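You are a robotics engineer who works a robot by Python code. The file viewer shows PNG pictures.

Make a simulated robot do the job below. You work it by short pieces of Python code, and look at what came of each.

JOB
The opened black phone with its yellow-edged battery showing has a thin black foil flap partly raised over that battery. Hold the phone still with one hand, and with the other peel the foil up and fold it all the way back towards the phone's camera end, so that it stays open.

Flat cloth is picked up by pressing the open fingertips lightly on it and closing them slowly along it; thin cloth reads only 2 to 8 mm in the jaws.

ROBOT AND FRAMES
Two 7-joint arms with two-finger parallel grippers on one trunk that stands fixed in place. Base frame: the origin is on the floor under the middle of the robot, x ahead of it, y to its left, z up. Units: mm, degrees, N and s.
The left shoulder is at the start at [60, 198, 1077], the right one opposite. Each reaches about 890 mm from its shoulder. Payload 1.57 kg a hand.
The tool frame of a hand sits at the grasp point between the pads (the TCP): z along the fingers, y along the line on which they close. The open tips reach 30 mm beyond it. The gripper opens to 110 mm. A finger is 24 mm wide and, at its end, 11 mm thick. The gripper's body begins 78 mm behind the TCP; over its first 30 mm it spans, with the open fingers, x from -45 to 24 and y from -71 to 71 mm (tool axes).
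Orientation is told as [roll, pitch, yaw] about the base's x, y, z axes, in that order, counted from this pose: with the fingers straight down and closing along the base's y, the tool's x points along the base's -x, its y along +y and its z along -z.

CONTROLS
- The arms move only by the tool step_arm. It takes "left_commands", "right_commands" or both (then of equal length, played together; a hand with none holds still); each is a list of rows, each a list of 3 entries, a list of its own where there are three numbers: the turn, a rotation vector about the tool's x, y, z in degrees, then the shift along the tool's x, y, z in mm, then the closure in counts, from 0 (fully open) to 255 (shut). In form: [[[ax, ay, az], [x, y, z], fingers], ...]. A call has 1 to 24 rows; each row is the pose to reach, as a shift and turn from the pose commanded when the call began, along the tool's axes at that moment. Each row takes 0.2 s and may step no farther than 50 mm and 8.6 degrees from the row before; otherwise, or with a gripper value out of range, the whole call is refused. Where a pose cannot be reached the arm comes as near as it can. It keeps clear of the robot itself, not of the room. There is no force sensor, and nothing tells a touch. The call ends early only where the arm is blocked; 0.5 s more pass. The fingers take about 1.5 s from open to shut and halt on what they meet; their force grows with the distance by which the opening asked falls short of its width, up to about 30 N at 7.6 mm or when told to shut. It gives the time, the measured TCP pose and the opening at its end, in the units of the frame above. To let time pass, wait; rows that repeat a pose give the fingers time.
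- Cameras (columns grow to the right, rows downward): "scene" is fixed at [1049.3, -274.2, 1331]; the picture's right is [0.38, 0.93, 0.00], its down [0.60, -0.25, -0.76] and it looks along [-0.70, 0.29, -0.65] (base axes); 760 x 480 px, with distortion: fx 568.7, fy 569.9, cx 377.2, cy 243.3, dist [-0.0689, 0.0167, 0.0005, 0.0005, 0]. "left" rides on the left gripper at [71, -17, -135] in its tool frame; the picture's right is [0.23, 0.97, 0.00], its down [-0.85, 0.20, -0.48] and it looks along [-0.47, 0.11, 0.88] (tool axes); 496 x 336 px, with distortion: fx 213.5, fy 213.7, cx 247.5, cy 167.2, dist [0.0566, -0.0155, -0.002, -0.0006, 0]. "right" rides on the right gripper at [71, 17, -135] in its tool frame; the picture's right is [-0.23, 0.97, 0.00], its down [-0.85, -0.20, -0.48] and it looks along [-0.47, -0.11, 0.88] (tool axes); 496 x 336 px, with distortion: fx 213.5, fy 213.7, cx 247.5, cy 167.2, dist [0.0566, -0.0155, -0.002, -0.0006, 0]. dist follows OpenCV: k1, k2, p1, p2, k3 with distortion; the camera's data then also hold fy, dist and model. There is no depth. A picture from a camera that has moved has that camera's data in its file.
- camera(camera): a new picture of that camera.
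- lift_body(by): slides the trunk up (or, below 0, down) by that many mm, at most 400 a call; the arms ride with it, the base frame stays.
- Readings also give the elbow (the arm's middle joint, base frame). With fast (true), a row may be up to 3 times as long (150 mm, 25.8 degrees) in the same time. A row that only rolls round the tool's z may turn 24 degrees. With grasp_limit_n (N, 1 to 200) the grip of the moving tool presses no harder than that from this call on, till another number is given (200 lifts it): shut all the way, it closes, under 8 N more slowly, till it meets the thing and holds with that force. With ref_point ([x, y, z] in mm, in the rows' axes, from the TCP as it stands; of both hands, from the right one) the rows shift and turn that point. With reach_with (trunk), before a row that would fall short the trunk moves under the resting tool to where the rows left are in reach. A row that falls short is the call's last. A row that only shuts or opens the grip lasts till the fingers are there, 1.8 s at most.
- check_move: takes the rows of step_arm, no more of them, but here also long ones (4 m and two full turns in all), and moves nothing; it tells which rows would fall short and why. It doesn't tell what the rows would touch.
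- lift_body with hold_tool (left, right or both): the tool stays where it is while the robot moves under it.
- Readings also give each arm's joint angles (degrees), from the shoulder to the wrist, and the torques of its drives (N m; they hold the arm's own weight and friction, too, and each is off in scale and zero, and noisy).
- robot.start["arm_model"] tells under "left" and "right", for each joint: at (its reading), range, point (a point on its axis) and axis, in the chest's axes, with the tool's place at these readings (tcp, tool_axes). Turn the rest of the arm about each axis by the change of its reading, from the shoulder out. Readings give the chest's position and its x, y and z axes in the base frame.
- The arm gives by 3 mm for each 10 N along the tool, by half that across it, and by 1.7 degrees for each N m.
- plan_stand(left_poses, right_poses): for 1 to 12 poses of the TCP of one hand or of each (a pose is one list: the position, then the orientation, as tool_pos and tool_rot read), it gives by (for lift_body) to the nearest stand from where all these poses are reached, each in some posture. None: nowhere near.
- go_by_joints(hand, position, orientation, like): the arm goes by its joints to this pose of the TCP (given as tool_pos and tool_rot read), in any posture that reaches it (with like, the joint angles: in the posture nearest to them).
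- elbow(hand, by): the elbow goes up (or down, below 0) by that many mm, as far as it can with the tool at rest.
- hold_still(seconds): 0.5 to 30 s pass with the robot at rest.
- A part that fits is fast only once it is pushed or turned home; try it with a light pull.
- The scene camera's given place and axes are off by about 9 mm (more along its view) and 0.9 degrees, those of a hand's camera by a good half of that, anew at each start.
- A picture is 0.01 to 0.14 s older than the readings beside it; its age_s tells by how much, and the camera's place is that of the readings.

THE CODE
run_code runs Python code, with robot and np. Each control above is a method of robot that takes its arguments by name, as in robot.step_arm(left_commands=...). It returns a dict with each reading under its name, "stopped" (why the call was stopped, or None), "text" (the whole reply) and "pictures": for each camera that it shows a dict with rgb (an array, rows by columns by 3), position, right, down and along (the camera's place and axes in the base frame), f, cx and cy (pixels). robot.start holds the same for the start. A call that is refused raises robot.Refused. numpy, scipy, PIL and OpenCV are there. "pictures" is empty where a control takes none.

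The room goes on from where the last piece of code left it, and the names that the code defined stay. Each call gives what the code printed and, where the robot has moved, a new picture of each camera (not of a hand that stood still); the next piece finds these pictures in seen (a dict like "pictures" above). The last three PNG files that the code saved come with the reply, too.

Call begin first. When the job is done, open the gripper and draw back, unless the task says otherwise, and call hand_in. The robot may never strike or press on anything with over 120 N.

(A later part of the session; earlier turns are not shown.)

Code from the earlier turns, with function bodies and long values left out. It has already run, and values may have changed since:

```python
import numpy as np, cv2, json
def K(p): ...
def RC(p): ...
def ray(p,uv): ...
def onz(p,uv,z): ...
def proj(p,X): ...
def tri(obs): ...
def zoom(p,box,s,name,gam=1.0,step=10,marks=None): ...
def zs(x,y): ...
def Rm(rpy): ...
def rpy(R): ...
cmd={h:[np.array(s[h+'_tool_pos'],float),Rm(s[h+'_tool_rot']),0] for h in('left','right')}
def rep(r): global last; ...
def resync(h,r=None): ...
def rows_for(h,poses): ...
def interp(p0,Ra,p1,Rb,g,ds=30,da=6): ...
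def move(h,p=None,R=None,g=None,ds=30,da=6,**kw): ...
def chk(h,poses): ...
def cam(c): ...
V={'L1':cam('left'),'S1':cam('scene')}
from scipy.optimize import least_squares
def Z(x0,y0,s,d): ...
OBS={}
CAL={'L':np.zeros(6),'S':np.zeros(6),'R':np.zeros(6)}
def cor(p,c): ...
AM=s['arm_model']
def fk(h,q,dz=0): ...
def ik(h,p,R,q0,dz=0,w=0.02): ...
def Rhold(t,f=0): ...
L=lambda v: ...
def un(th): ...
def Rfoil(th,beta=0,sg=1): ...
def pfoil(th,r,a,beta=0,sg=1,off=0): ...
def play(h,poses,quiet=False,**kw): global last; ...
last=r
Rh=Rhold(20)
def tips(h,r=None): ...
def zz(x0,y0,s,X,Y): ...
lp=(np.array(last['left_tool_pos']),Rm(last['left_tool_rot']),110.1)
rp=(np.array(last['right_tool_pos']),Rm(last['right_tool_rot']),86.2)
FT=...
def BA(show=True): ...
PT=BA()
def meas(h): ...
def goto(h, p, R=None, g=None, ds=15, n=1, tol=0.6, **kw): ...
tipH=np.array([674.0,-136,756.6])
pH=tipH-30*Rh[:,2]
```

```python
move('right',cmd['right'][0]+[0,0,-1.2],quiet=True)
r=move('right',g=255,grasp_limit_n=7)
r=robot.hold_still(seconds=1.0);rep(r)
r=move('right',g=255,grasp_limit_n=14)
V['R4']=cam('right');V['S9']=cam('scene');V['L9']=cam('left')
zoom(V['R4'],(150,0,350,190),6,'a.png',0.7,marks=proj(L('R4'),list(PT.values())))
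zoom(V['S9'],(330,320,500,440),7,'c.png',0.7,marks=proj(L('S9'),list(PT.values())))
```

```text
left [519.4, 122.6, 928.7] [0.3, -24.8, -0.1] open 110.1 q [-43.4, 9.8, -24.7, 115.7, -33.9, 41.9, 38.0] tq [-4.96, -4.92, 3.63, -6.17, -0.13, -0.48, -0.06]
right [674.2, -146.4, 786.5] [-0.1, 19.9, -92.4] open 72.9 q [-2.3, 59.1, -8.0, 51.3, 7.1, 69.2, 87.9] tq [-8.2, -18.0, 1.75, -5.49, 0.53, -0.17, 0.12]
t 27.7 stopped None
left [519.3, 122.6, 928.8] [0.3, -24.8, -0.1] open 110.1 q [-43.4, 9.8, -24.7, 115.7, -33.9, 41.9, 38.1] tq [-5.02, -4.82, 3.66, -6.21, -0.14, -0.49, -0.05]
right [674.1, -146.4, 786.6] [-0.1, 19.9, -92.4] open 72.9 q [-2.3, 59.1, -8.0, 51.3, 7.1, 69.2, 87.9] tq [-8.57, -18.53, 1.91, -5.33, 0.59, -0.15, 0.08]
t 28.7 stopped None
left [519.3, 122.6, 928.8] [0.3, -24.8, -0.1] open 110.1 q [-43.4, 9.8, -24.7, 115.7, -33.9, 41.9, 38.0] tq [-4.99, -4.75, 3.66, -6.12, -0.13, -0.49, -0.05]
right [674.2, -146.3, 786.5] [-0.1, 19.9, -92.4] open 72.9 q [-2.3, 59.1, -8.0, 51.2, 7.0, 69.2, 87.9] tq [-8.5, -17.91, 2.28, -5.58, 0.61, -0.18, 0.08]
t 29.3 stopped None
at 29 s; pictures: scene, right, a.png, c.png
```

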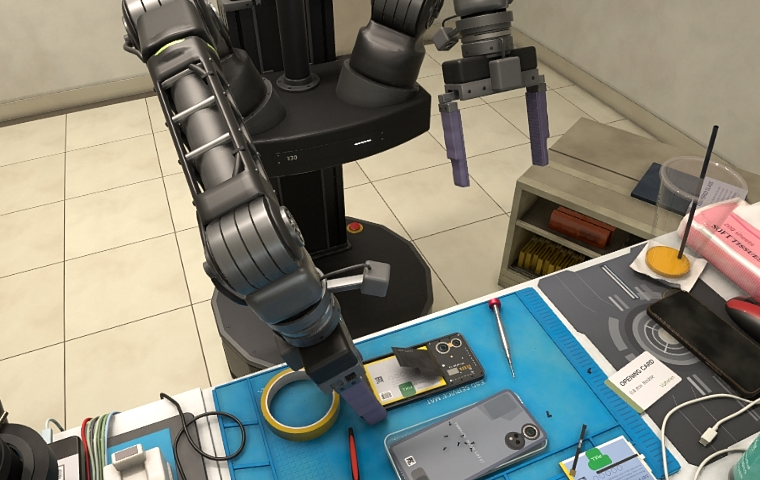

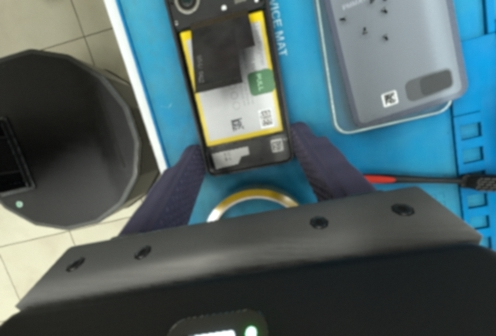

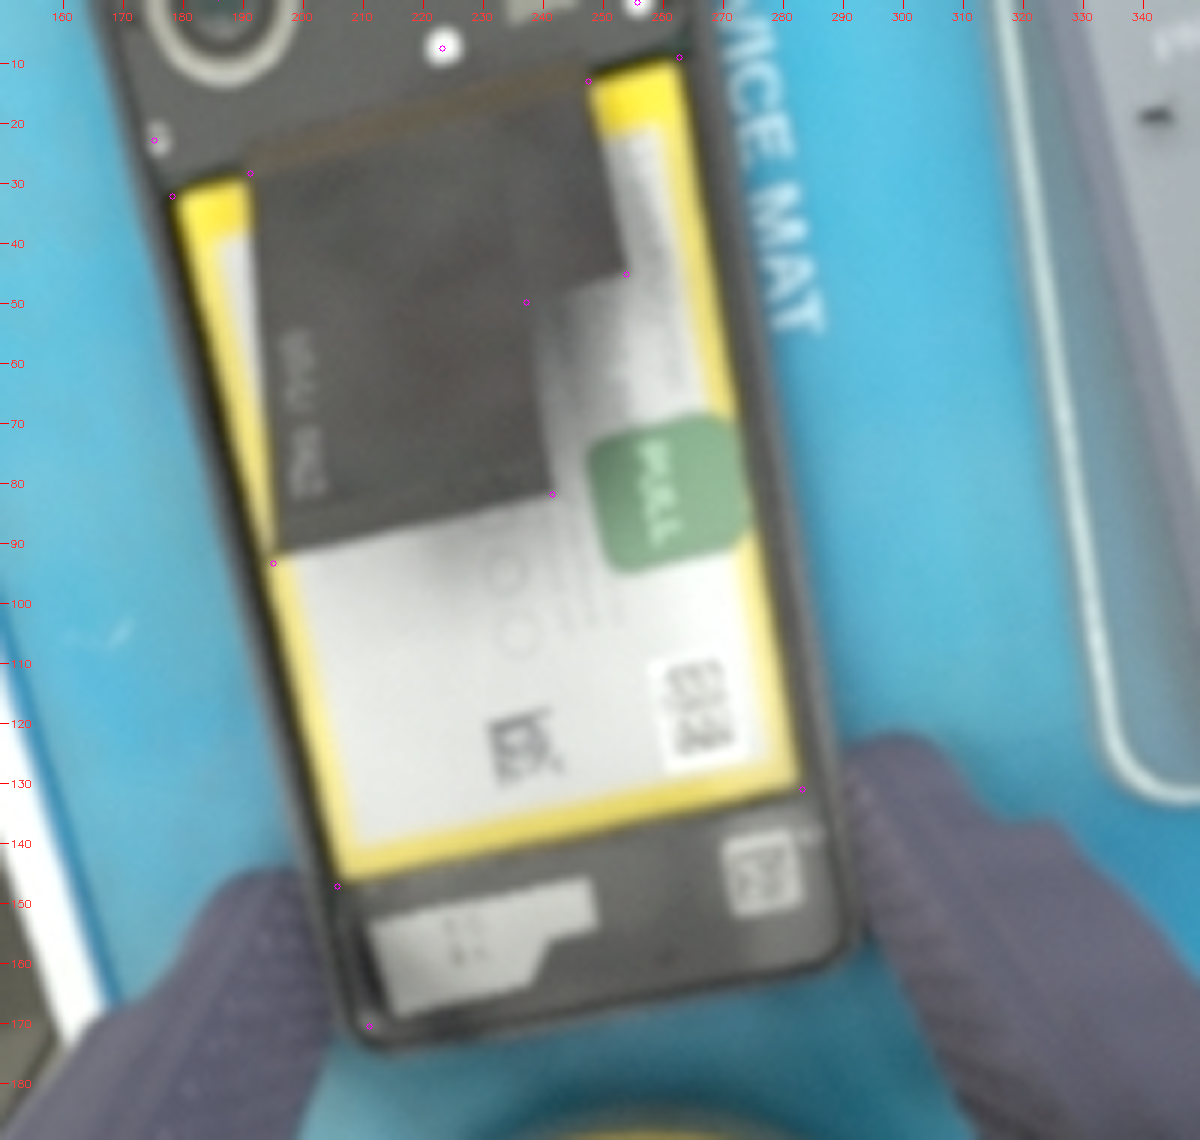

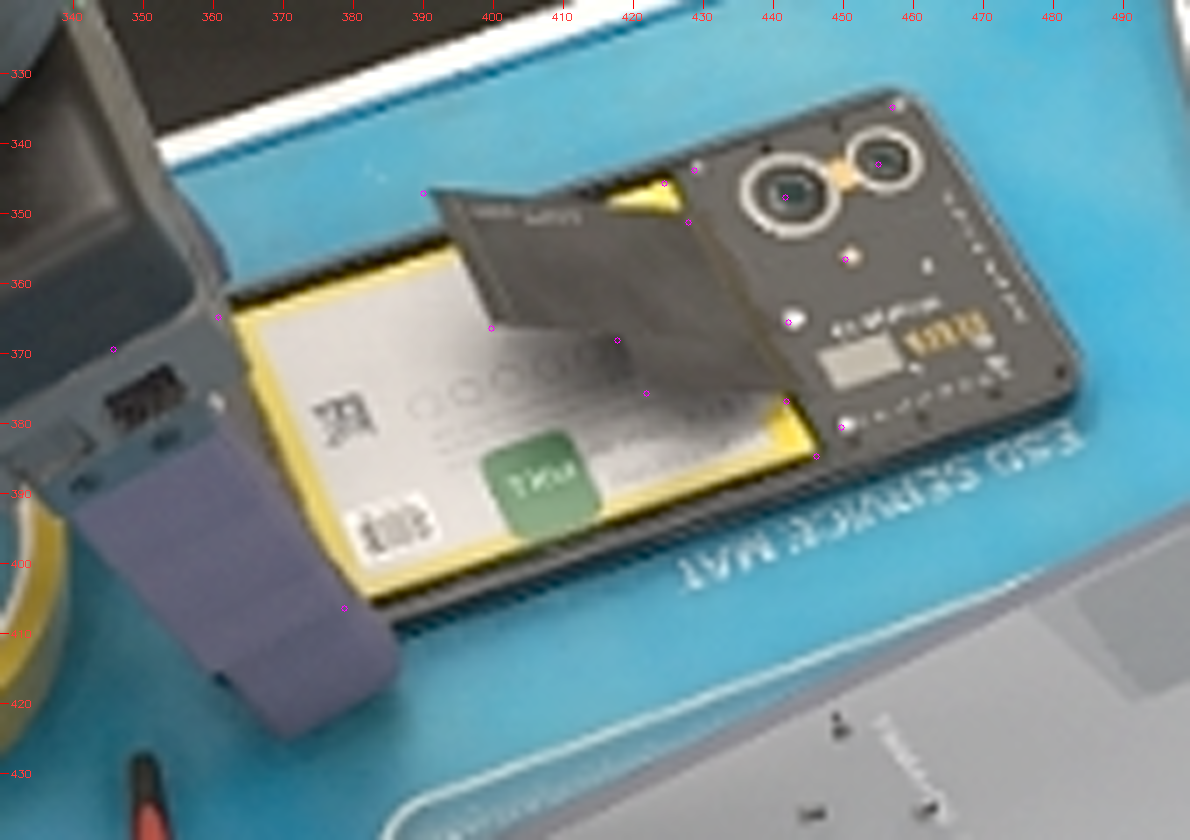

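```python
qc=np.array(last['left_joint angles'])
for P in([600,40,930],[560,120,930],[560,200,900]):
    R=Rfoil(90);q,e=ik('left',np.array(P,float),R,[37.7,111,64.8,106,148,75,-88],-100);print(P,rpy(R),q,round(e,1))
    for t in np.linspace(0,1,9):
        a,b,pts=fk('left',qc+(q-qc)*t,-100);print('   ',a+30*b[:,2],pts[3],pts[5])
for uv in[(714,128),(690,180),(668,262),(740,235)]: print(onz(L('S9'),uv,750),onz(L('S9'),uv,880))
print(tri([(L('S9'),(715,126)),(L('L7'),(391,260))]))
```

```text
solution.py:74: UserWarning: Gimbal lock detected. Setting third angle to zero since it is not possible to uniquely determine all angles.
[600, 40, 930] [-177.7   90.     0. ] [  51.2  109.5   79.2  130.7  160.    78.4 -115.1] 0.0
    [531.5 120.4 904.5] [ 132.5  255.2 1273. ] [ 416.2  119.7 1151.9]
    [422.2  42.7 793.9] [ 191.7  222.9 1256.8] [ 427.4   78.1 1064.5]
    [295.8 -45.6 749.9] [ 253.3  211.3 1219.4] [418.8  50.7 973.8]
    [ 206.6 -140.   791. ] [ 306.7  219.8 1164.2] [391.   29.9 899. ]
    [ 203.9 -214.6  891.4] [ 343.1  243.8 1096.1] [354.8   9.8 853.9]
    [ 295.3 -234.1  993.2] [ 357.2  276.5 1020.7] [325.9  -8.1 843.2]
    [ 437.8 -182.  1040.6] [347.6 310.  943.8] [316.8 -15.3 861.4]
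    [ 564.9  -76.6 1012.1] [316.4 336.6 870.4] [330.4   0.9 895.7]
    [630.   38.8 930. ] [268.7 349.9 804.8] [357.2  49.9 930. ]
[560, 120, 930] [-177.7   90.     0. ] [  70.4  106.6   78.5  143.8  164.    72.  -117.4] 0.0
    [531.5 120.4 904.5] [ 132.5  255.2 1273. ] [ 416.2  119.7 1151.9]
    [416.   57.1 783.7] [ 193.1  229.3 1255.5] [ 426.8   94.2 1054. ]
    [289.1 -23.8 738.6] [ 255.7  228.5 1216. ] [414.   82.6 956.8]
    [ 210.5 -115.1  780.6] [ 306.6  250.9 1157.9] [380.1  73.8 880.9]
    [ 223.9 -183.1  875.7] [ 335.4  289.9 1086.9] [339.1  61.6 839.1]
    [ 322.1 -189.   965.9] [ 336.3  335.7 1009.2] [308.3  49.4 833.8]
    [ 451.7 -120.9 1005.4] [309.  377.4 931.5] [298.3  49.1 856.8]
    [551.5  -4.1 985.1] [258.2 405.6 859.4] [306.3  73.9 893.9]
    [590.  118.8 930. ] [192.3 413.2 797.2] [317.2 129.9 930. ]
[560, 200, 900] [-177.7   90.     0. ] [ 77.6  66.9  67.9 144.  161.   64.8 -75.3] 0.0
    [531.5 120.4 904.5] [ 132.5  255.2 1273. ] [ 416.2  119.7 1151.9]
    [439.6  73.3 811. ] [ 173.   246.9 1261.7] [ 426.8  120.3 1079.7]
    [353.5   6.  774.9] [ 215.2  255.9 1239.3] [ 424.7  128.5 1008.3]
    [309.8 -66.9 797.6] [ 250.6  281.8 1207. ] [409.8 138.8 946.7]
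    [ 330.5 -115.9  857.4] [ 272.2  321.4 1166.7] [386.9 147.5 901.8]
    [ 406.6 -111.4  919.1] [ 274.7  369.2 1121.3] [362.9 154.7 876.8]
    [501.5 -43.2 951.8] [ 255.5  418.4 1073.7] [343.4 164.1 870.9]
    [571.8  71.9 942.7] [ 214.7  461.9 1027.2] [329.5 181.2 880.4]
    [590.  198.8 900. ] [155.  492.8 984.6] [317.2 209.8 900.1]
[378.1 761.7 750. ] [528.3 530.5 880. ]
[498.6 568.1 750. ] [621.7 380.3 880. ]
[647.3 369.  750. ] [737.1 225.8 880. ]
[646.9 524.5 750. ] [736.8 346.5 880. ]
(array([641.1, 350.2, 957.2]), [23.9, 23.9])
at 29 s; pictures: none, as the robot has not moved
```

```python
qF,e=ik('left',np.array([590,-20,900.]),Rfoil(80),[37.7,111,64.8,106,148,75,-88],-100);print(qF,e)
q1=np.array([-30,10,-15,116,-34,12,38.]);q2=np.array([-30,10,-15,116,140,12,-110.])
q3=np.array([10,55,35,120,148,45,-105.])
way=[qc,q1,q2,q3,qF]
for qa,qb in zip(way,way[1:]):
    print(qb)
    for t in np.linspace(0.25,1,4):
        a,b,pts=fk('left',qa+(qb-qa)*t,-100);print('   tip',a+30*b[:,2],'cam',a+b@[71,-17,-135],'elb',pts[3],'wr',pts[5])
print(fk('right',last['right_joint angles'],-100)[2])
```

```text
[  44.1  118.    75.2  124.9  150.4   81.  -125. ] 0.5463654203877992
[-30.  10. -15. 116. -34.  12.  38.]
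   tip [556.1 105.1 912.8] cam [ 411.4   99.4 1020.5] elb [ 134.9  257.6 1272. ] wr [ 418.9  125.4 1148. ]
   tip [579.2  90.9 924.9] cam [ 425.1   95.7 1018.8] elb [ 137.1  260.2 1270.8] wr [ 421.5  131.3 1144.1]
   tip [600.4  78.2 940.6] cam [ 438.4   92.2 1018.8] elb [ 139.3  262.9 1269.7] wr [ 423.9  137.2 1140.3]
   tip [619.5  67.2 959.6] cam [ 451.2   89.1 1020.7] elb [ 141.3  265.7 1268.5] wr [ 426.1  143.3 1136.6]
[ -30.   10.  -15.  116.  140.   12. -110.]
   tip [603.8  28.5 964.1] cam [ 441.    69.8 1030. ] elb [ 141.3  265.7 1268.5] wr [ 426.1  143.3 1136.6]
   tip [606.5  -2.3 992.4] cam [ 442.7   51.8 1045.3] elb [ 141.3  265.7 1268.5] wr [ 426.1  143.4 1136.5]
   tip [ 626.    -8.4 1029.1] cam [ 455.5   40.7 1061.8] elb [ 141.3  265.7 1268.5] wr [ 426.1  143.3 1136.5]
   tip [ 651.7   13.7 1053.9] cam [ 474.2   39.7 1073.7] elb [ 141.3  265.7 1268.5] wr [ 426.   143.3 1136.4]
[  10.   55.   35.  120.  148.   45. -105.]
   tip [635.2 -62.7 971.5] cam [ 465.4  -13.4 1007. ] elb [ 197.6  246.1 1250.9] wr [ 436.7  100.6 1063.5]
   tip [ 603.1 -126.5  905.2] cam [444.  -56.3 953.4] elb [ 252.   242.3 1216.8] wr [431.8  67.7 991.6]
   tip [ 568.9 -175.8  873.9] cam [419.6 -89.1 926.4] elb [ 297.6  252.9 1169. ] wr [414.1  40.8 934.5]
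   tip [ 550.3 -203.3  882.9] cam [ 404.8 -107.7  930.4] elb [ 329.3  274.5 1111.1] wr [392.4  18.7 901.1]
[  44.1  118.    75.2  124.9  150.4   81.  -125. ]
   tip [ 535.3 -215.5  885.5] cam [ 387.4 -120.1  925.3] elb [ 352.3  290.6 1025.4] wr [360.3  -6.7 867.1]
   tip [ 550.2 -190.8  906.9] cam [ 391.9 -112.1  943. ] elb [348.9 304.  936.1] wr [338.1 -24.6 862.7]
   tip [ 586.2 -123.7  919.3] cam [418.3 -76.1 965.1] elb [321.7 307.8 851.3] wr [333.9 -27.9 878.2]
   tip [620.2 -21.1 899.9] cam [455.5  -9.8 972.7] elb [276.9 296.6 778.1] wr [347.4  -9.6 899.8]
[[  60.4 -144.4  826.4]
 [  60.5 -199.3  976.9]
 [ 139.6 -212.6 1022.6]
 [ 343.  -237.2 1098.9]
 [ 456.  -240.  1094.9]
 [ 669.6 -228.6 1016.5]
 [ 670.7 -205.   950.6]]
at 29 s; pictures: none, as the robot has not moved
```

```python
qF,e=ik('left',np.array([590,-30,850.]),Rfoil(70),[37.7,111,64.8,106,148,75,-88],-100);print(qF,e)
q2=np.array([-20,10,-15,116,140,12,-110.])
q3=np.array([25,55,30,112,148,40,-110.])
q4=np.array([42,90,55,114,148,65,-115.])
way=[q1,q2,q3,q4,qF]
for qa,qb in zip(way,way[1:]):
    print(qb)
    for t in np.linspace(0.25,1,4):
        a,b,pts=fk('left',qa+(qb-qa)*t,-100);print('   tip',a+30*b[:,2],'cam',a+b@[71,-17,-135],'elb',pts[3],'wr',pts[5])
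```

```text
[  44.2  115.7   67.   120.6  146.3   81.  -125.4] 0.003752281250425539
[ -20.   10.  -15.  116.  140.   12. -110.]
   tip [610.1  50.9 955.9] cam [ 446.7   85.5 1024.3] elb [ 142.8  269.1 1267.3] wr [ 430.4  158.4 1131.1]
   tip [621.2  43.1 975.9] cam [ 455.2   83.6 1033.7] elb [ 144.1  272.5 1266. ] wr [ 433.9  173.7 1125.4]
   tip [ 648.8   62.7 1003.2] cam [ 475.1   90.5 1043.6] elb [ 145.3  275.9 1264.8] wr [ 436.7  189.  1119.8]
   tip [ 677.3  113.  1017.7] cam [ 499.5  109.8 1048.1] elb [ 146.3  279.4 1263.5] wr [ 438.8  204.4 1114.1]
[  25.   55.   30.  112.  148.   40. -110.]
   tip [685.   65.6 937.6] cam [510.5  77.2 982.1] elb [ 204.4  272.9 1241.1] wr [ 461.5  181.1 1043.7]
   tip [681.2  25.5 866.5] cam [511.6  50.2 923. ] elb [ 256.2  283.5 1201.6] wr [470.4 164.5 970.3]
   tip [675.1  -3.6 819.5] cam [509.3  29.9 882.2] elb [ 294.2  308.1 1148.2] wr [467.2 151.1 905.6]
   tip [678.2 -12.6 801.6] cam [512.6  21.6 864.6] elb [ 313.1  341.2 1085.3] wr [458.9 140.2 857.6]
[  42.   90.   55.  114.  148.   65. -115.]
   tip [667.5 -39.  800.8] cam [501.   -0.4 858.6] elb [ 323.2  350.4 1038.3] wr [442.8 113.  831.4]
   tip [662.9 -50.1 809.8] cam [494.2 -13.7 862.5] elb [325.6 357.9 990. ] wr [427.6  88.1 815.8]
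   tip [664.6 -43.8 823.5] cam [493.2 -16.5 872.9] elb [320.7 362.5 941.6] wr [415.5  67.1 810. ]
   tip [670.4 -19.6 836. ] cam [497.6  -7.3 886.2] elb [309.2 363.3 894.4] wr [408.   51.9 812.2]
[  44.2  115.7   67.   120.6  146.3   81.  -125.4]
   tip [656.3 -30.1 841. ] cam [484.  -20.1 893.9] elb [305.1 351.  863.9] wr [390.7  28.6 817. ]
   tip [643.3 -35.2 845.8] cam [472.4 -28.6 903.2] elb [298.5 336.7 835. ] wr [374.6   8.7 825.4]
   tip [631.3 -35.3 849.1] cam [462.6 -32.7 913. ] elb [289.5 320.6 807.8] wr [360.   -7.6 836.7]
   tip [620.  -31.2 850. ] cam [454.8 -32.9 922.5] elb [278.2 302.7 782.7] wr [347.2 -20.1 850. ]
at 29 s; pictures: none, as the robot has not moved
```

```python
def gj(h,q):
    global last
    a,b,_=fk(h,q,-100)
    r=robot.go_by_joints(hand=h,position=[float(x) for x in a],orientation=[float(x) for x in rpy(b)],like=[float(x) for x in q])
    rep(r);cmd[h][0]=a;cmd[h][1]=b;return r
r=gj('left',q1)
r=gj('left',q2)
print(r['text'])
pA,RA=pfoil(60,95,-45)
print(pA)
c=chk('left',interp(cmd['left'][0],cmd['left'][1],pA,RA,0,ds=20,da=6))
```

```text
left [598.8, 75.5, 980.4] [-22.9, -45.4, 9.1] open 110.1 q [-33.8, 9.8, -18.8, 116.3, -32.0, 11.9, 36.4] tq [-5.8, -5.79, 3.75, -6.46, -0.06, -0.88, -0.02]
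right [674.2, -146.2, 786.5] [-0.1, 19.9, -92.4] open 72.6 q [-2.3, 59.1, -8.0, 51.2, 7.0, 69.2, 87.9] tq [-8.37, -17.71, 1.89, -5.77, 0.47, -0.14, 0.14]
t 31.2 stopped None
left [651.8, 123.1, 1028.2] [-64.3, -34.5, 53.5] open 110.1 q [-22.2, 9.8, -17.3, 116.1, 137.8, 12.0, -107.6] tq [-6.19, -6.17, 3.99, -6.59, 0.15, 0.75, -0.06]
right [674.3, -146.1, 786.5] [-0.1, 19.8, -92.3] open 72.6 q [-2.2, 59.2, -8.0, 51.2, 7.1, 69.2, 87.9] tq [-8.51, -18.36, 1.42, -5.4, 0.45, -0.2, 0.1]
t 35.2 stopped None
t: 35.2
left_tool_pos: [651.8, 123.1, 1028.2]
left_tool_rot: [-64.3, -34.5, 53.5]
left_opening: 110.1
left_joint angles: [-22.2, 9.8, -17.3, 116.1, 137.8, 12.0, -107.6]
left_joint torques: [-6.19, -6.17, 3.99, -6.59, 0.15, 0.75, -0.06]
left_elbow: [145.3, 280.4, 1262.5]
right_tool_pos: [674.3, -146.1, 786.5]
right_tool_rot: [-0.1, 19.8, -92.3]
right_opening: 72.6
right_joint angles: [-2.2, 59.2, -8.0, 51.2, 7.1, 69.2, 87.9]
right_joint torques: [-8.51, -18.36, 1.42, -5.4, 0.45, -0.2, 0.1]
right_elbow: [341.2, -236.0, 1099.7]
trunk travel left (down, up): [-425.0, 165.0]
chest position: [2.5, -0.7, 977.3]
chest axes: [[1.0, 0.0, -0.0022], [0.0, 1.0, 0.0], [0.0022, 0.0, 1.0]]
[580.2 -86.5 842.3]
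left hand would fall short: row 7, 8, 9, 10, 11, 12, 13, 14, 15, 16, 17, 18 (row 7: joint 5 at its end (1 is at the shoulder); short by 5.0 mm and 2.0 degrees; another posture of the arm reaches the last pose; with reach_with the robot looks for a place from which the rows are in reach)
at 35 s; pictures: scene, left
```

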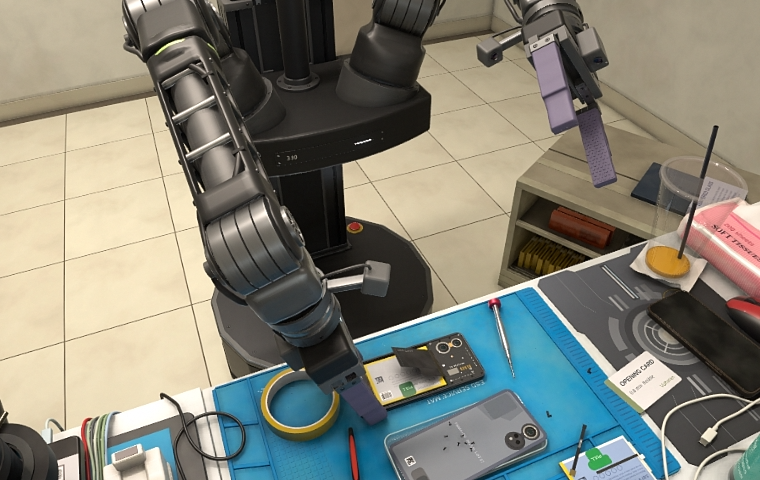

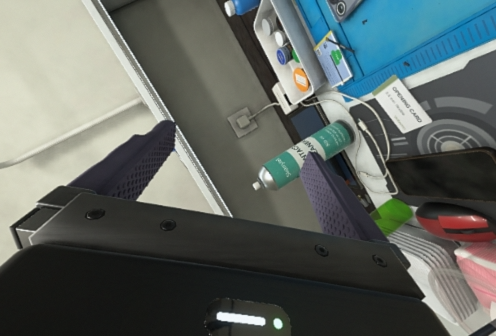

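```python
r=robot.elbow(hand='left',by=-130);rep(r);print(r['left_elbow'])
resync('left')
pA,RA=pfoil(60,90,-35)
c=chk('left',interp(cmd['left'][0],cmd['left'][1],pA,RA,0,ds=20,da=6))
```

```text
left [651.5, 122.1, 1028.5] [-64.5, -34.6, 54.0] open 110.1 q [-69.8, 79.2, -106.1, 116.4, 130.2, 69.8, -36.4] tq [-6.01, -7.51, -11.18, -3.21, 0.91, -0.11, -0.07]
right [674.3, -146.3, 786.5] [-0.1, 19.8, -92.4] open 72.6 q [-2.3, 59.1, -8.0, 51.3, 7.1, 69.2, 87.9] tq [-7.79, -18.01, 1.61, -5.57, 0.18, -0.02, 0.18]
t 38.1 stopped None
[196.1, -34.2, 1133.7]
left hand would fall short: row 7, 8, 9, 10, 11, 12, 13, 14, 15, 16, 17, 18 (row 7: joint 5 at its end (1 is at the shoulder); short by 3.0 mm and 1.0 degrees; another posture of the arm reaches the last pose; with reach_with the robot looks for a place from which the rows are in reach)
at 38 s; pictures: scene
```

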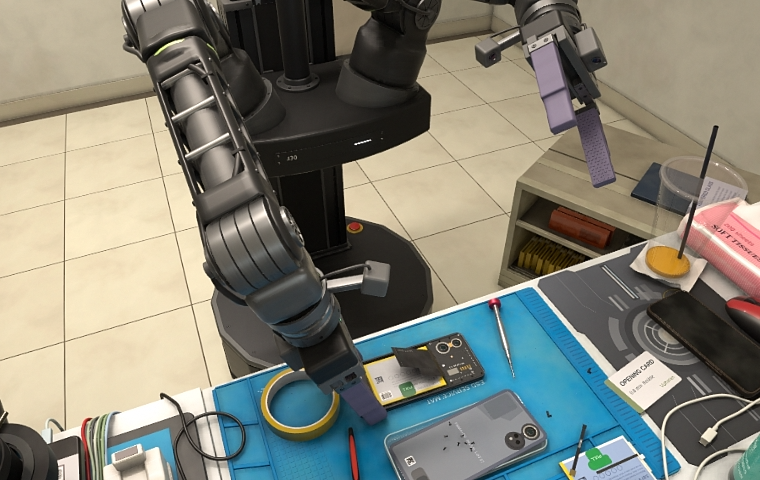

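```python
r=robot.elbow(hand='left',by=128);rep(r);print(r['left_elbow']);resync('left')
qc=np.array(last['left_joint angles'])
pA,RA=pfoil(70,90,-15)
qF,e=ik('left',pA,RA,[37.7,111,64.8,106,148,75,-88],-100);print(pA,qF,e)
rg=np.array(AM['left']['range'])
def cost(x):
    W=[qc]+list(x.reshape(-1,7))+[qF];res=[]
    for i,(qa,qb) in enumerate(zip(W,W[1:])):
        res+=list((qb-qa)*0.1)
        for t in(0.33,0.66,1):
            a,b,pts=fk('left',qa+(qb-qa)*t,-100);tp=a+30*b[:,2];s_=(i+t)/(len(W)-1)
            zmin=930 if s_<0.6 else 930-(s_-0.6)/0.4*90
            res+=[max(0,zmin-tp[2]),max(0,-75-tp[1])+max(0,tp[1]-170),max(0,tp[0]-700),max(0,pts[3][1]-420)]
    return res
x0=np.concatenate([qc+(qF-qc)*t for t in(1/3,2/3)])
so=least_squares(cost,x0,bounds=(np.tile(rg[:,0]+4,2),np.tile(rg[:,1]-4,2)))
W=[qc]+list(so.x.reshape(-1,7))+[qF]
for qa,qb in zip(W,W[1:]):
    print(qb)
    for t in np.linspace(0.25,1,4):
        a,b,pts=fk('left',qa+(qb-qa)*t,-100);print('   tip',a+30*b[:,2],'cam',a+b@[71,-17,-135],'elb',pts[3],'wr',pts[5])
```

```text
left [651.5, 122.2, 1028.4] [-64.6, -34.7, 54.0] open 110.1 q [-74.5, 39.8, -86.1, 116.6, 119.2, 39.1, -62.3] tq [-5.89, -3.47, -4.85, -6.45, 0.5, 0.27, -0.02]
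right [674.2, -146.4, 786.5] [-0.1, 19.9, -92.4] open 72.6 q [-2.2, 59.2, -7.9, 51.2, 7.1, 69.2, 87.9] tq [-8.49, -18.55, 1.66, -5.07, 0.31, -0.2, 0.22]
t 39.7 stopped None
[147.2, 104.8, 1260.4]
[610.8 -71.  844.6] [  35.2  117.3   69.6  111.3  146.7   81.  -123. ] 0.004033958723813462
[-25.6  41.5 -26.2 103.3 127.8  61.9 -82.5]
   tip [684.2  58.  975.2] cam [ 508.6   82.9 1008.6] elb [ 187.4  117.6 1248.4] wr [ 464.2  188.8 1070.1]
   tip [686.7   8.9 950.1] cam [515.8  59.4 978.4] elb [ 222.   135.6 1234.3] wr [ 485.5  176.  1028.2]
   tip [688.  -29.8 949.8] cam [522.   39.8 962.3] elb [ 251.   160.1 1218.8] wr [501.4 164.7 993.4]
   tip [692.3 -51.1 976.2] cam [530.1  26.7 962.6] elb [ 273.3  189.8 1202.5] wr [514.5 155.9 969.7]
[  21.4   64.1   31.2  101.8  133.1   77.  -102.8]
   tip [681.5 -71.5 937. ] cam [521.    8.9 919.2] elb [ 304.9  210.8 1167.5] wr [509.  138.3 909.4]
   tip [676.8 -76.3 924.4] cam [514.   -3.6 896.5] elb [ 327.5  240.6 1128.8] wr [498.7 121.7 864.1]
   tip [683.2 -57.8 937.1] cam [515.4  -5.8 896.1] elb [ 338.9  277.  1088.1] wr [490.4 108.5 838.7]
   tip [700.   -6.8 967.9] cam [528.2  10.2 915.6] elb [ 338.   317.2 1046.8] wr [489.6 104.3 834.2]
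[  35.2  117.3   69.6  111.3  146.7   81.  -123. ]
   tip [680.3 -43.6 918.8] cam [501.8 -35.1 893.9] elb [348.7 312.1 978.1] wr [448.1  41.8 803.4]
   tip [661.8 -67.4 886.3] cam [481.5 -66.1 892.5] elb [344.7 302.2 910.1] wr [409.4  -9.5 799.8]
   tip [648.5 -76.9 864.1] cam [472.4 -79.4 903.5] elb [327.4 286.4 846.4] wr [381.5 -44.8 816.8]
   tip [640.8 -72.2 844.6] cam [475.6 -73.8 917.1] elb [299.  264.2 790.2] wr [368.  -61.1 844.6]
at 40 s; pictures: scene
```

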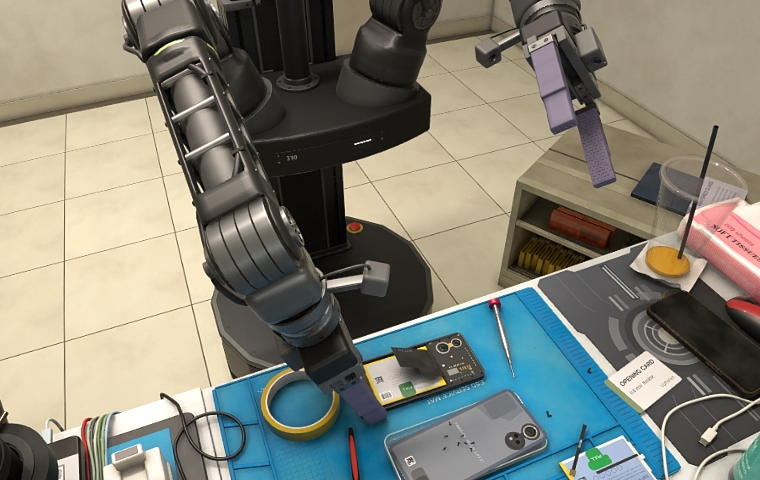

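```python
pA,RA=pfoil(105,75,-10)
qF,e=ik('left',pA,RA,[37.7,111,64.8,106,148,75,-88],-100);print(pA,qF,e)
def cost(x):
    W=[qc]+list(x.reshape(-1,7))+[qF];res=[]
    for i,(qa,qb) in enumerate(zip(W,W[1:])):
        res+=list((qb-qa)*0.1)
        for t in(0.33,0.66,1):
            a,b,pts=fk('left',qa+(qb-qa)*t,-100);tp=a+30*b[:,2];s_=(i+t)/(len(W)-1)
            zmin=930 if s_<0.55 else 930-(s_-0.55)/0.45*100
            res+=[max(0,zmin-tp[2]),max(0,-20-tp[1])+max(0,tp[1]-150),max(0,tp[0]-690),max(0,pts[3][1]-420)]
    return res
x0=np.concatenate([qc+(qF-qc)*t for t in(1/4,2/4,3/4)])
so=least_squares(cost,x0,bounds=(np.tile(rg[:,0]+5,3),np.tile(rg[:,1]-5,3)))
W=[qc]+list(so.x.reshape(-1,7))+[qF]
for qa,qb in zip(W,W[1:]):
    print(qb)
    for t in np.linspace(0.25,1,4):
        a,b,pts=fk('left',qa+(qb-qa)*t,-100);print('   tip',a+30*b[:,2],'body',a-90*b[:,2],'cam',a+b@[71,-17,-135],'elb',pts[3],'wr',pts[5])
```

```text
[617.8 -21.  832.4] [ 43.6 112.1  65.9 115.6 147.8  77.5 -84.7] 0.002463834576002402
[-37.6  38.9 -44.6 109.7 126.2  56.  -67.9]
   tip [681.6  83.5 983.6] body [ 581.8  134.8 1026.2] cam [ 505.4   96.3 1020.3] elb [ 177.2  117.3 1252.9] wr [ 454.5  200.1 1080.5]
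   tip [685.   56.6 958.7] body [590.2 118.7 998. ] cam [511.2  85.2 997.8] elb [ 203.2  131.7 1244.3] wr [ 469.2  197.7 1048.3]
   tip [687.3  33.5 945.5] body [596.5 104.9 977.8] cam [515.8  76.1 982. ] elb [ 226.   149.6 1234.8] wr [ 480.6  196.  1019.1]
   tip [690.   15.9 945.3] body [602.   94.6 966.8] cam [520.2  69.7 973.9] elb [ 245.   170.5 1224.7] wr [489.7 194.8 994.3]
[ -1.6  44.8  -1.9 106.2 131.6  70.5 -73.5]
   tip [686.2  -3.6 931.8] body [601.5  80.4 944.8] cam [519.   59.7 956. ] elb [ 265.4  187.7 1209.5] wr [493.4 187.4 961.4]
   tip [684.3 -16.4 930.5] body [601.1  70.1 931.9] cam [518.3  52.7 946.1] elb [ 282.3  208.5 1193.5] wr [495.  180.3 933.7]
   tip [685.4 -20.2 941.6] body [602.1  65.2 928.8] cam [519.2  49.9 944.7] elb [ 295.   232.3 1176.9] wr [495.8 174.1 912.7]
   tip [690.  -12.4 964.1] body [605.2  67.6 935.6] cam [522.3  52.9 951.6] elb [ 303.3  258.5 1160.1] wr [497.  169.5 899.2]
[ 31.3  69.5  38.2 108.7 136.7  76.  -79.1]
   tip [683.8 -19.5 930.3] body [595.6  55.4 898.3] cam [514.6  42.9 923.5] elb [ 321.2  278.  1124.3] wr [483.2 150.8 857.6]
   tip [680.5 -17.6 912. ] body [587.4  48.6 875.3] cam [509.   38.2 908.4] elb [ 331.6  301.4 1086.1] wr [468.6 132.9 828.5]
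   tip [682.6  -3.3 908. ] body [583.4  49.9 866.3] cam [507.8  41.4 905.8] elb [ 333.6  326.9 1046.6] wr [457.  117.7 813.1]
   tip [690.   27.1 915.1] body [585.   62.8 869.3] cam [511.9  55.8 913.5] elb [ 327.2  353.  1006.8] wr [451.1 108.4 810.9]
[ 43.6 112.1  65.9 115.6 147.8  77.5 -84.7]
   tip [676.3   3.3 882.1] body [565.5  30.6 845. ] cam [499.3  33.3 899.3] elb [329.1 350.3 950.5] wr [424.2  65.5 797.7]
   tip [663.9 -13.6 859.3] body [548.3   5.4 833. ] cam [489.9  19.  894.2] elb [322.1 342.8 895.6] wr [401.1  29.7 799.4]
   tip [654.2 -22.2 844. ] body [535.5 -10.9 830.1] cam [484.9  14.1 894.6] elb [307.3 330.1 843.9] wr [384.3   3.6 812.5]
   tip [647.8 -22.2 832.4] body [527.9 -17.4 832.4] cam [484.3  19.2 896.6] elb [285.8 311.8 797.1] wr [375.  -11.1 832.5]
at 40 s; pictures: none, as the robot has not moved
```

```python
r=move('left',g=222,quiet=True);print(r['left_opening'])
for q in W[1:4]: r=gj('left',q)
```

```text
14.0
left [667.1, 36.0, 950.8] [-79.6, -14.0, 45.7] open 14.0 q [-36.1, 37.6, -42.3, 110.3, 126.1, 55.1, -69.5] tq [-7.28, -8.43, -0.36, -5.7, 0.41, 0.81, -0.01]
right [674.3, -146.3, 786.5] [-0.1, 19.9, -92.4] open 72.6 q [-2.2, 59.1, -7.9, 51.3, 7.1, 69.1, 87.9] tq [-8.86, -18.3, 1.72, -5.22, 0.46, -0.35, 0.19]
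t 43.1 stopped None
Traceback (most recent call last):
  File "code22", line 3, in <module>
    for q in W[1:4]: r=gj('left',q)
                       ~~^^^^^^^^^^
  File "code18", line 5, in gj
    r=robot.go_by_joints(hand=h,position=[float(x) for x in a],orientation=[float(x) for x in rpy(b)],like=[float(x) for x in q])
Refused: it found no way there; nothing moved
at 43 s; pictures: scene, left
```

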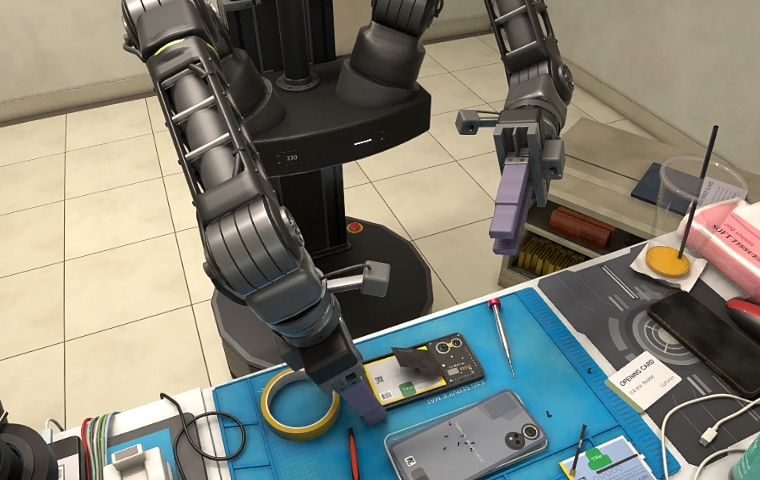

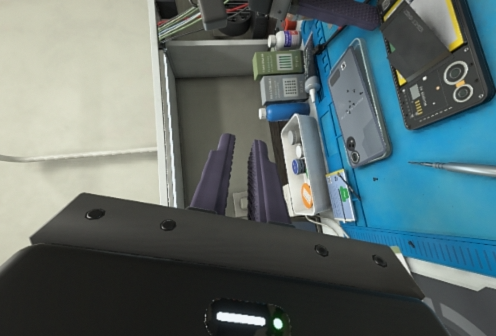

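```python
def walk(qb,n):
    qa=np.array(last['left_joint angles'])
    for t in np.linspace(0,1,n+1)[1:]:
        try: gj('left',qa+(qb-qa)*t)
        except robot.Refused as e: print('refused at',t,e);return False
    return True
ok=walk(W[2],2) and walk(W[3],2)
print(last['left_elbow'])
```

```text
left [663.1, 5.4, 933.6] [-89.7, -2.8, 44.0] open 14.0 q [-17.8, 40.5, -20.7, 108.7, 128.6, 62.3, -72.3] tq [-8.38, -10.71, 2.37, -4.7, 0.37, 0.84, -0.07]
right [674.3, -146.2, 786.5] [-0.1, 19.9, -92.3] open 72.6 q [-2.3, 59.0, -8.0, 51.3, 7.1, 69.2, 87.9] tq [-8.21, -18.21, 2.05, -5.49, 0.5, -0.22, 0.17]
t 44.4 stopped None
left [668.5, 7.1, 957.8] [-103.6, 8.6, 44.7] open 14.0 q [-2.7, 44.2, -3.0, 106.9, 132.3, 70.7, -73.4] tq [-8.14, -11.27, 5.08, -4.63, 0.09, 0.96, -0.01]
right [674.3, -146.2, 786.5] [-0.1, 19.9, -92.3] open 72.6 q [-2.3, 59.0, -8.0, 51.4, 7.1, 69.1, 87.9] tq [-8.49, -18.1, 1.82, -5.97, 0.42, -0.04, 0.15]
t 45.6 stopped None
left [655.8, -3.3, 902.1] [-109.7, 27.5, 45.3] open 14.0 q [14.5, 56.6, 18.2, 108.5, 134.9, 73.3, -76.9] tq [-8.87, -11.36, 8.63, -2.54, -0.29, 0.81, -0.01]
right [674.3, -146.1, 786.5] [-0.1, 19.9, -92.3] open 72.6 q [-2.3, 59.0, -8.0, 51.4, 7.1, 69.2, 87.9] tq [-8.44, -19.07, 1.81, -5.5, 0.53, -0.28, 0.11]
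t 46.7 stopped None
refused at 1.0 it found no way there; nothing moved
[331.6, 302.6, 1088.4]
at 47 s; pictures: scene, left
```

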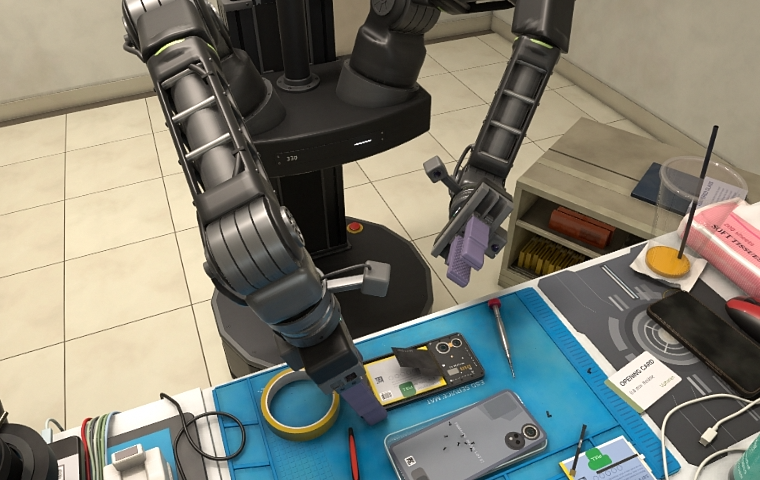

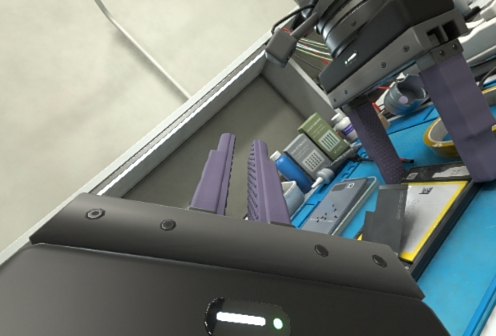

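```python
resync('left')
c=chk('left',interp(cmd['left'][0],cmd['left'][1],pA,RA,222,ds=20,da=5))
ok=walk(W[3],3)
print(last['left_elbow'])
resync('left')
c=chk('left',interp(cmd['left'][0],cmd['left'][1],pA,RA,222,ds=20,da=5))
```

```text
every row is in reach
left [654.9, 1.1, 898.7] [-113.5, 34.2, 45.4] open 14.0 q [22.1, 61.8, 27.2, 108.9, 134.6, 73.2, -79.3] tq [-8.24, -10.53, 10.17, -2.18, -0.41, 0.86, -0.02]
right [674.3, -146.1, 786.5] [-0.1, 19.8, -92.4] open 72.6 q [-2.2, 59.1, -7.9, 51.4, 7.1, 69.1, 87.8] tq [-7.98, -18.28, 1.77, -5.13, 0.43, -0.31, 0.18]
t 47.6 stopped None
left [659.2, 13.9, 899.5] [-118.1, 40.3, 45.3] open 14.0 q [31.8, 69.4, 38.1, 108.6, 131.9, 70.8, -83.3] tq [-8.64, -10.46, 11.72, -0.88, -0.54, 0.74, -0.01]
right [674.9, -145.3, 786.0] [-0.1, 19.9, -92.4] open 72.6 q [-2.1, 59.2, -7.9, 51.5, 7.1, 68.8, 87.8] tq [-8.4, -17.9, 1.04, -5.71, 0.27, 0.05, 0.12]
t 48.5 stopped None
left [664.1, 35.7, 903.2] [-123.5, 46.7, 45.3] open 14.0 q [33.5, 71.3, 40.6, 109.1, 135.0, 74.4, -81.3] tq [-8.16, -9.76, 12.1, -0.69, -0.58, 0.65, -0.08]
right [674.9, -145.3, 786.0] [-0.1, 19.9, -92.4] open 72.6 q [-2.1, 59.2, -7.9, 51.5, 7.1, 68.8, 87.8] tq [-8.21, -18.2, 1.62, -5.5, 0.36, -0.17, 0.08]
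t 49.3 stopped None
[325.2, 360.7, 996.5]
every row is in reach
at 49 s; pictures: scene, left
```

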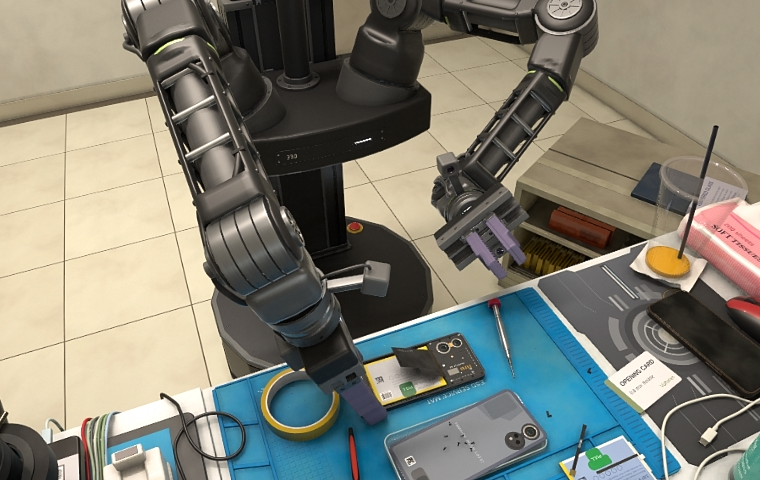

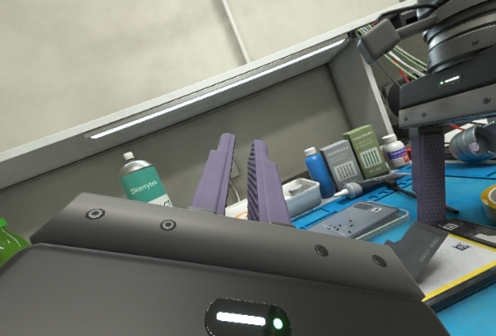

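```python
r=move('left',pA,RA,222,ds=20,da=5)
print(r['left_elbow'])
ps=[pfoil(th,75,-25)+(222,) for th in(105,80,55,32)]+[pfoil(32,52,-25)+(222,),pfoil(32,52,18)+(222,)]+[pfoil(th,52,18)+(222,) for th in(50,70,90,110,130,150,165)]
c=chk('left',ps)
V['La']=cam('left');V['Sa']=cam('scene');V['Ra']=cam('right')
zoom(V['Sa'],(330,230,540,440),5,'c.png',0.7,marks=proj(L('Sa'),list(PT.values())+list(tips('left'))))
```

```text
left [618.1, -21.6, 833.4] [89.5, 74.6, -92.8] open 14.0 q [43.5, 112.2, 66.1, 116.1, 147.9, 77.9, -84.8] tq [-6.45, -6.2, 11.45, 3.95, -0.83, -0.39, -0.09]
right [674.9, -145.4, 786.0] [-0.1, 19.9, -92.4] open 72.6 q [-2.6, 59.2, -8.8, 51.3, 7.9, 69.2, 87.6] tq [-7.66, -18.03, 1.22, -5.83, 0.27, 0.05, 0.13]
t 52.2 stopped None
[285.9, 311.7, 795.4]
left hand would fall short: row 3, 4, 5 (row 3: joint 2, 6 at its end (1 is at the shoulder); short by 12.0 mm and 8.0 degrees; another posture of the arm reaches the last pose; with reach_with the robot looks for a place from which the rows are in reach)
at 52 s; pictures: scene, left, c.png
```

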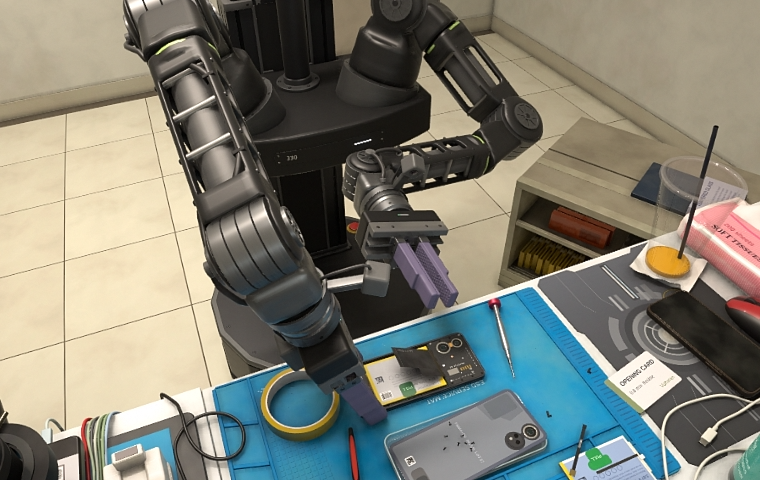

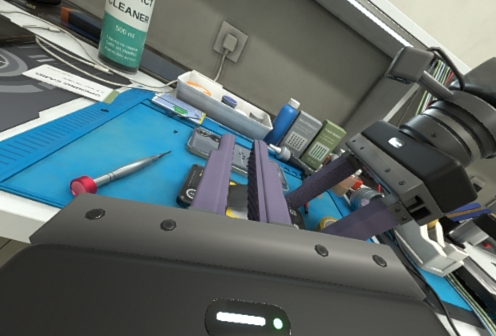

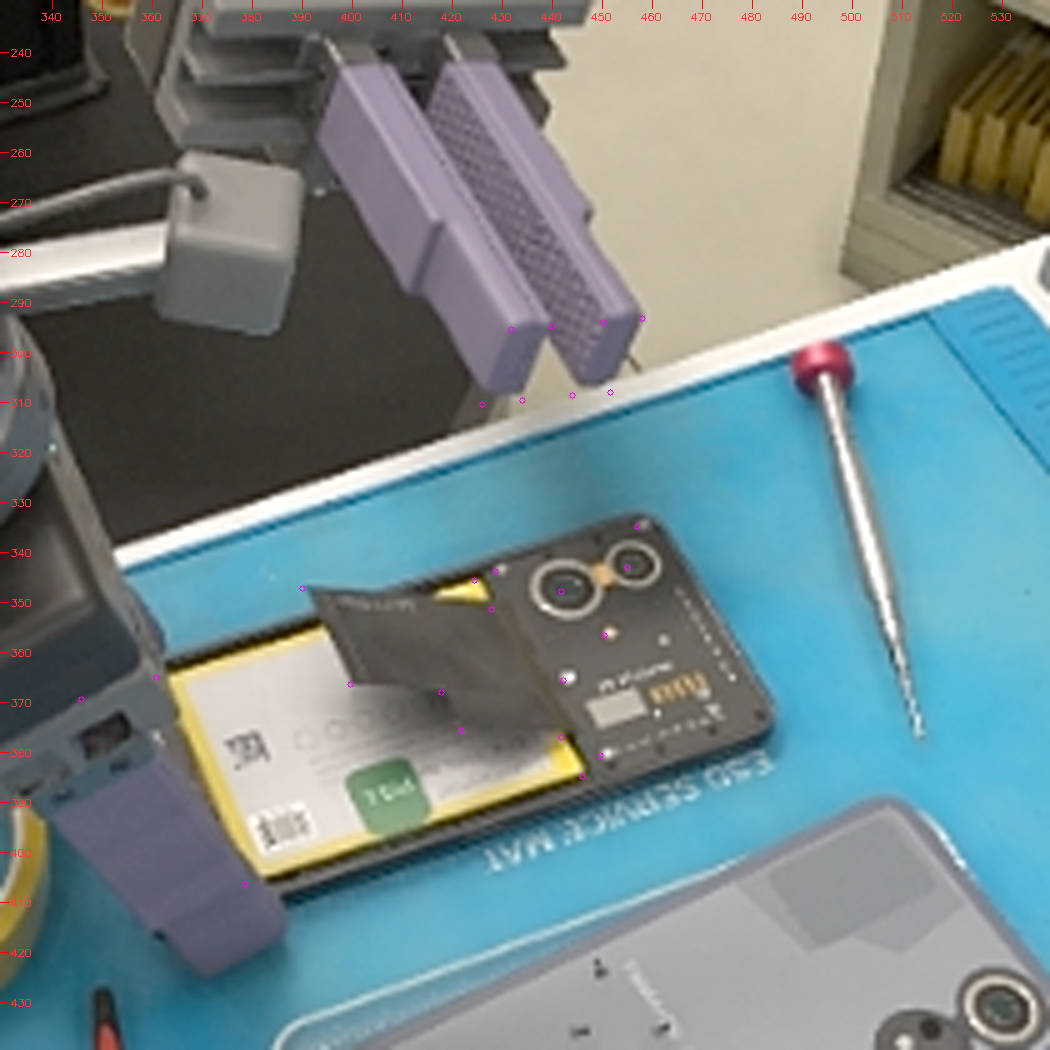

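```python
H=np.array([657.3,-41.5,760.])
for b,a in[(0,-7),(-4,-7),(-7,-7),(-4,5),(0,5),(0,18),(-3,18)]:
    q,e=ik('left',*pfoil(32,52,a,b),[28,112,62,98,148,78,-146],-100);print(b,a,q,round(e,2))
ps=[pfoil(105,70,-8,-6)+(226,)]+[pfoil(th,r_,-8,-6)+(226,) for th,r_ in((90,62),(75,56),(60,53),(45,53),(32,53))]+[pfoil(32,52,5,-3)+(226,),pfoil(32,52,18)+(226,)]+[pfoil(th,52,18)+(226,) for th in(50,70,90,110,130,150,165)]
c=chk('left',ps)
```

```text
0 -7 [  31.8  115.5   62.3  103.   145.1   81.  -149.7] 0.0
-4 -7 [  33.3  112.2   59.1  104.   143.8   78.  -145.8] 0.0
-7 -7 [  34.3  110.    57.   104.5  142.3   75.6 -142.8] 0.0
-4 5 [  31.9  111.1   59.4  101.8  145.1   76.9 -144.4] 0.0
0 5 [  30.3  114.    62.5  100.8  146.7   80.1 -148.1] 0.0
0 18 [  28.8  112.7   62.8   98.3  148.1   78.9 -146.6] 0.0
-3 18 [  30.   110.7   60.5   99.1  146.8   76.5 -143.8] 0.0
every row is in reach
at 52 s; pictures: scene
```

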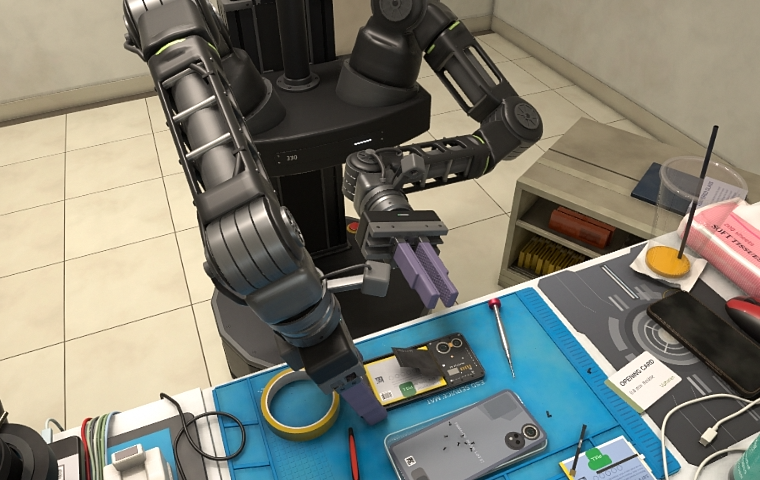

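```python
def path(h,keys,ds=10,da=5,**kw):
    p0,Ra,_=cmd[h];ps=[]
    for p,R,g in keys:
        ps+=interp(p0,Ra,np.array(p),R,g,ds,da);p0,Ra=np.array(p),R
    return play(h,ps,**kw)
G=234
r=path('left',[pfoil(105,70,-9,-5)+(G,)]+[pfoil(th,r_,-9,-5)+(G,) for th,r_ in((90,62),(75,57),(60,55),(45,55),(36,55))])
print(cmd['left'][0])
V['Lb']=cam('left');V['Sb']=cam('scene');V['Rb']=cam('right')
zoom(V['Sb'],(340,290,500,420),7,'c.png',0.7,marks=proj(L('Sb'),list(PT.values())+list(tips('left'))))
zoom(V['Lb'],(180,90,320,200),8,'a.png',0.6,marks=proj(L('Lb'),list(PT.values())+list(tips('left'))))
zoom(V['Rb'],(120,0,280,140),7,'b.png',0.7,marks=proj(L('Rb'),list(PT.values())+list(tips('left'))))
```

```text
left [617.0, -82.4, 790.0] [-94.0, 35.9, 81.6] open 8.9 q [31.4, 109.1, 56.9, 104.7, 144.8, 80.2, -138.8] tq [-7.28, -7.29, 12.26, 3.23, -0.85, -0.05, -0.06]
right [674.9, -145.6, 786.0] [-0.1, 19.9, -92.4] open 72.6 q [-2.6, 59.1, -8.8, 51.3, 7.9, 69.2, 87.6] tq [-7.52, -18.73, 1.49, -5.15, 0.36, -0.22, -0.02]
t 56.3 stopped None
[616.7 -82.3 790.8]
at 56 s; pictures: scene, left, c.png, a.png, b.png
```

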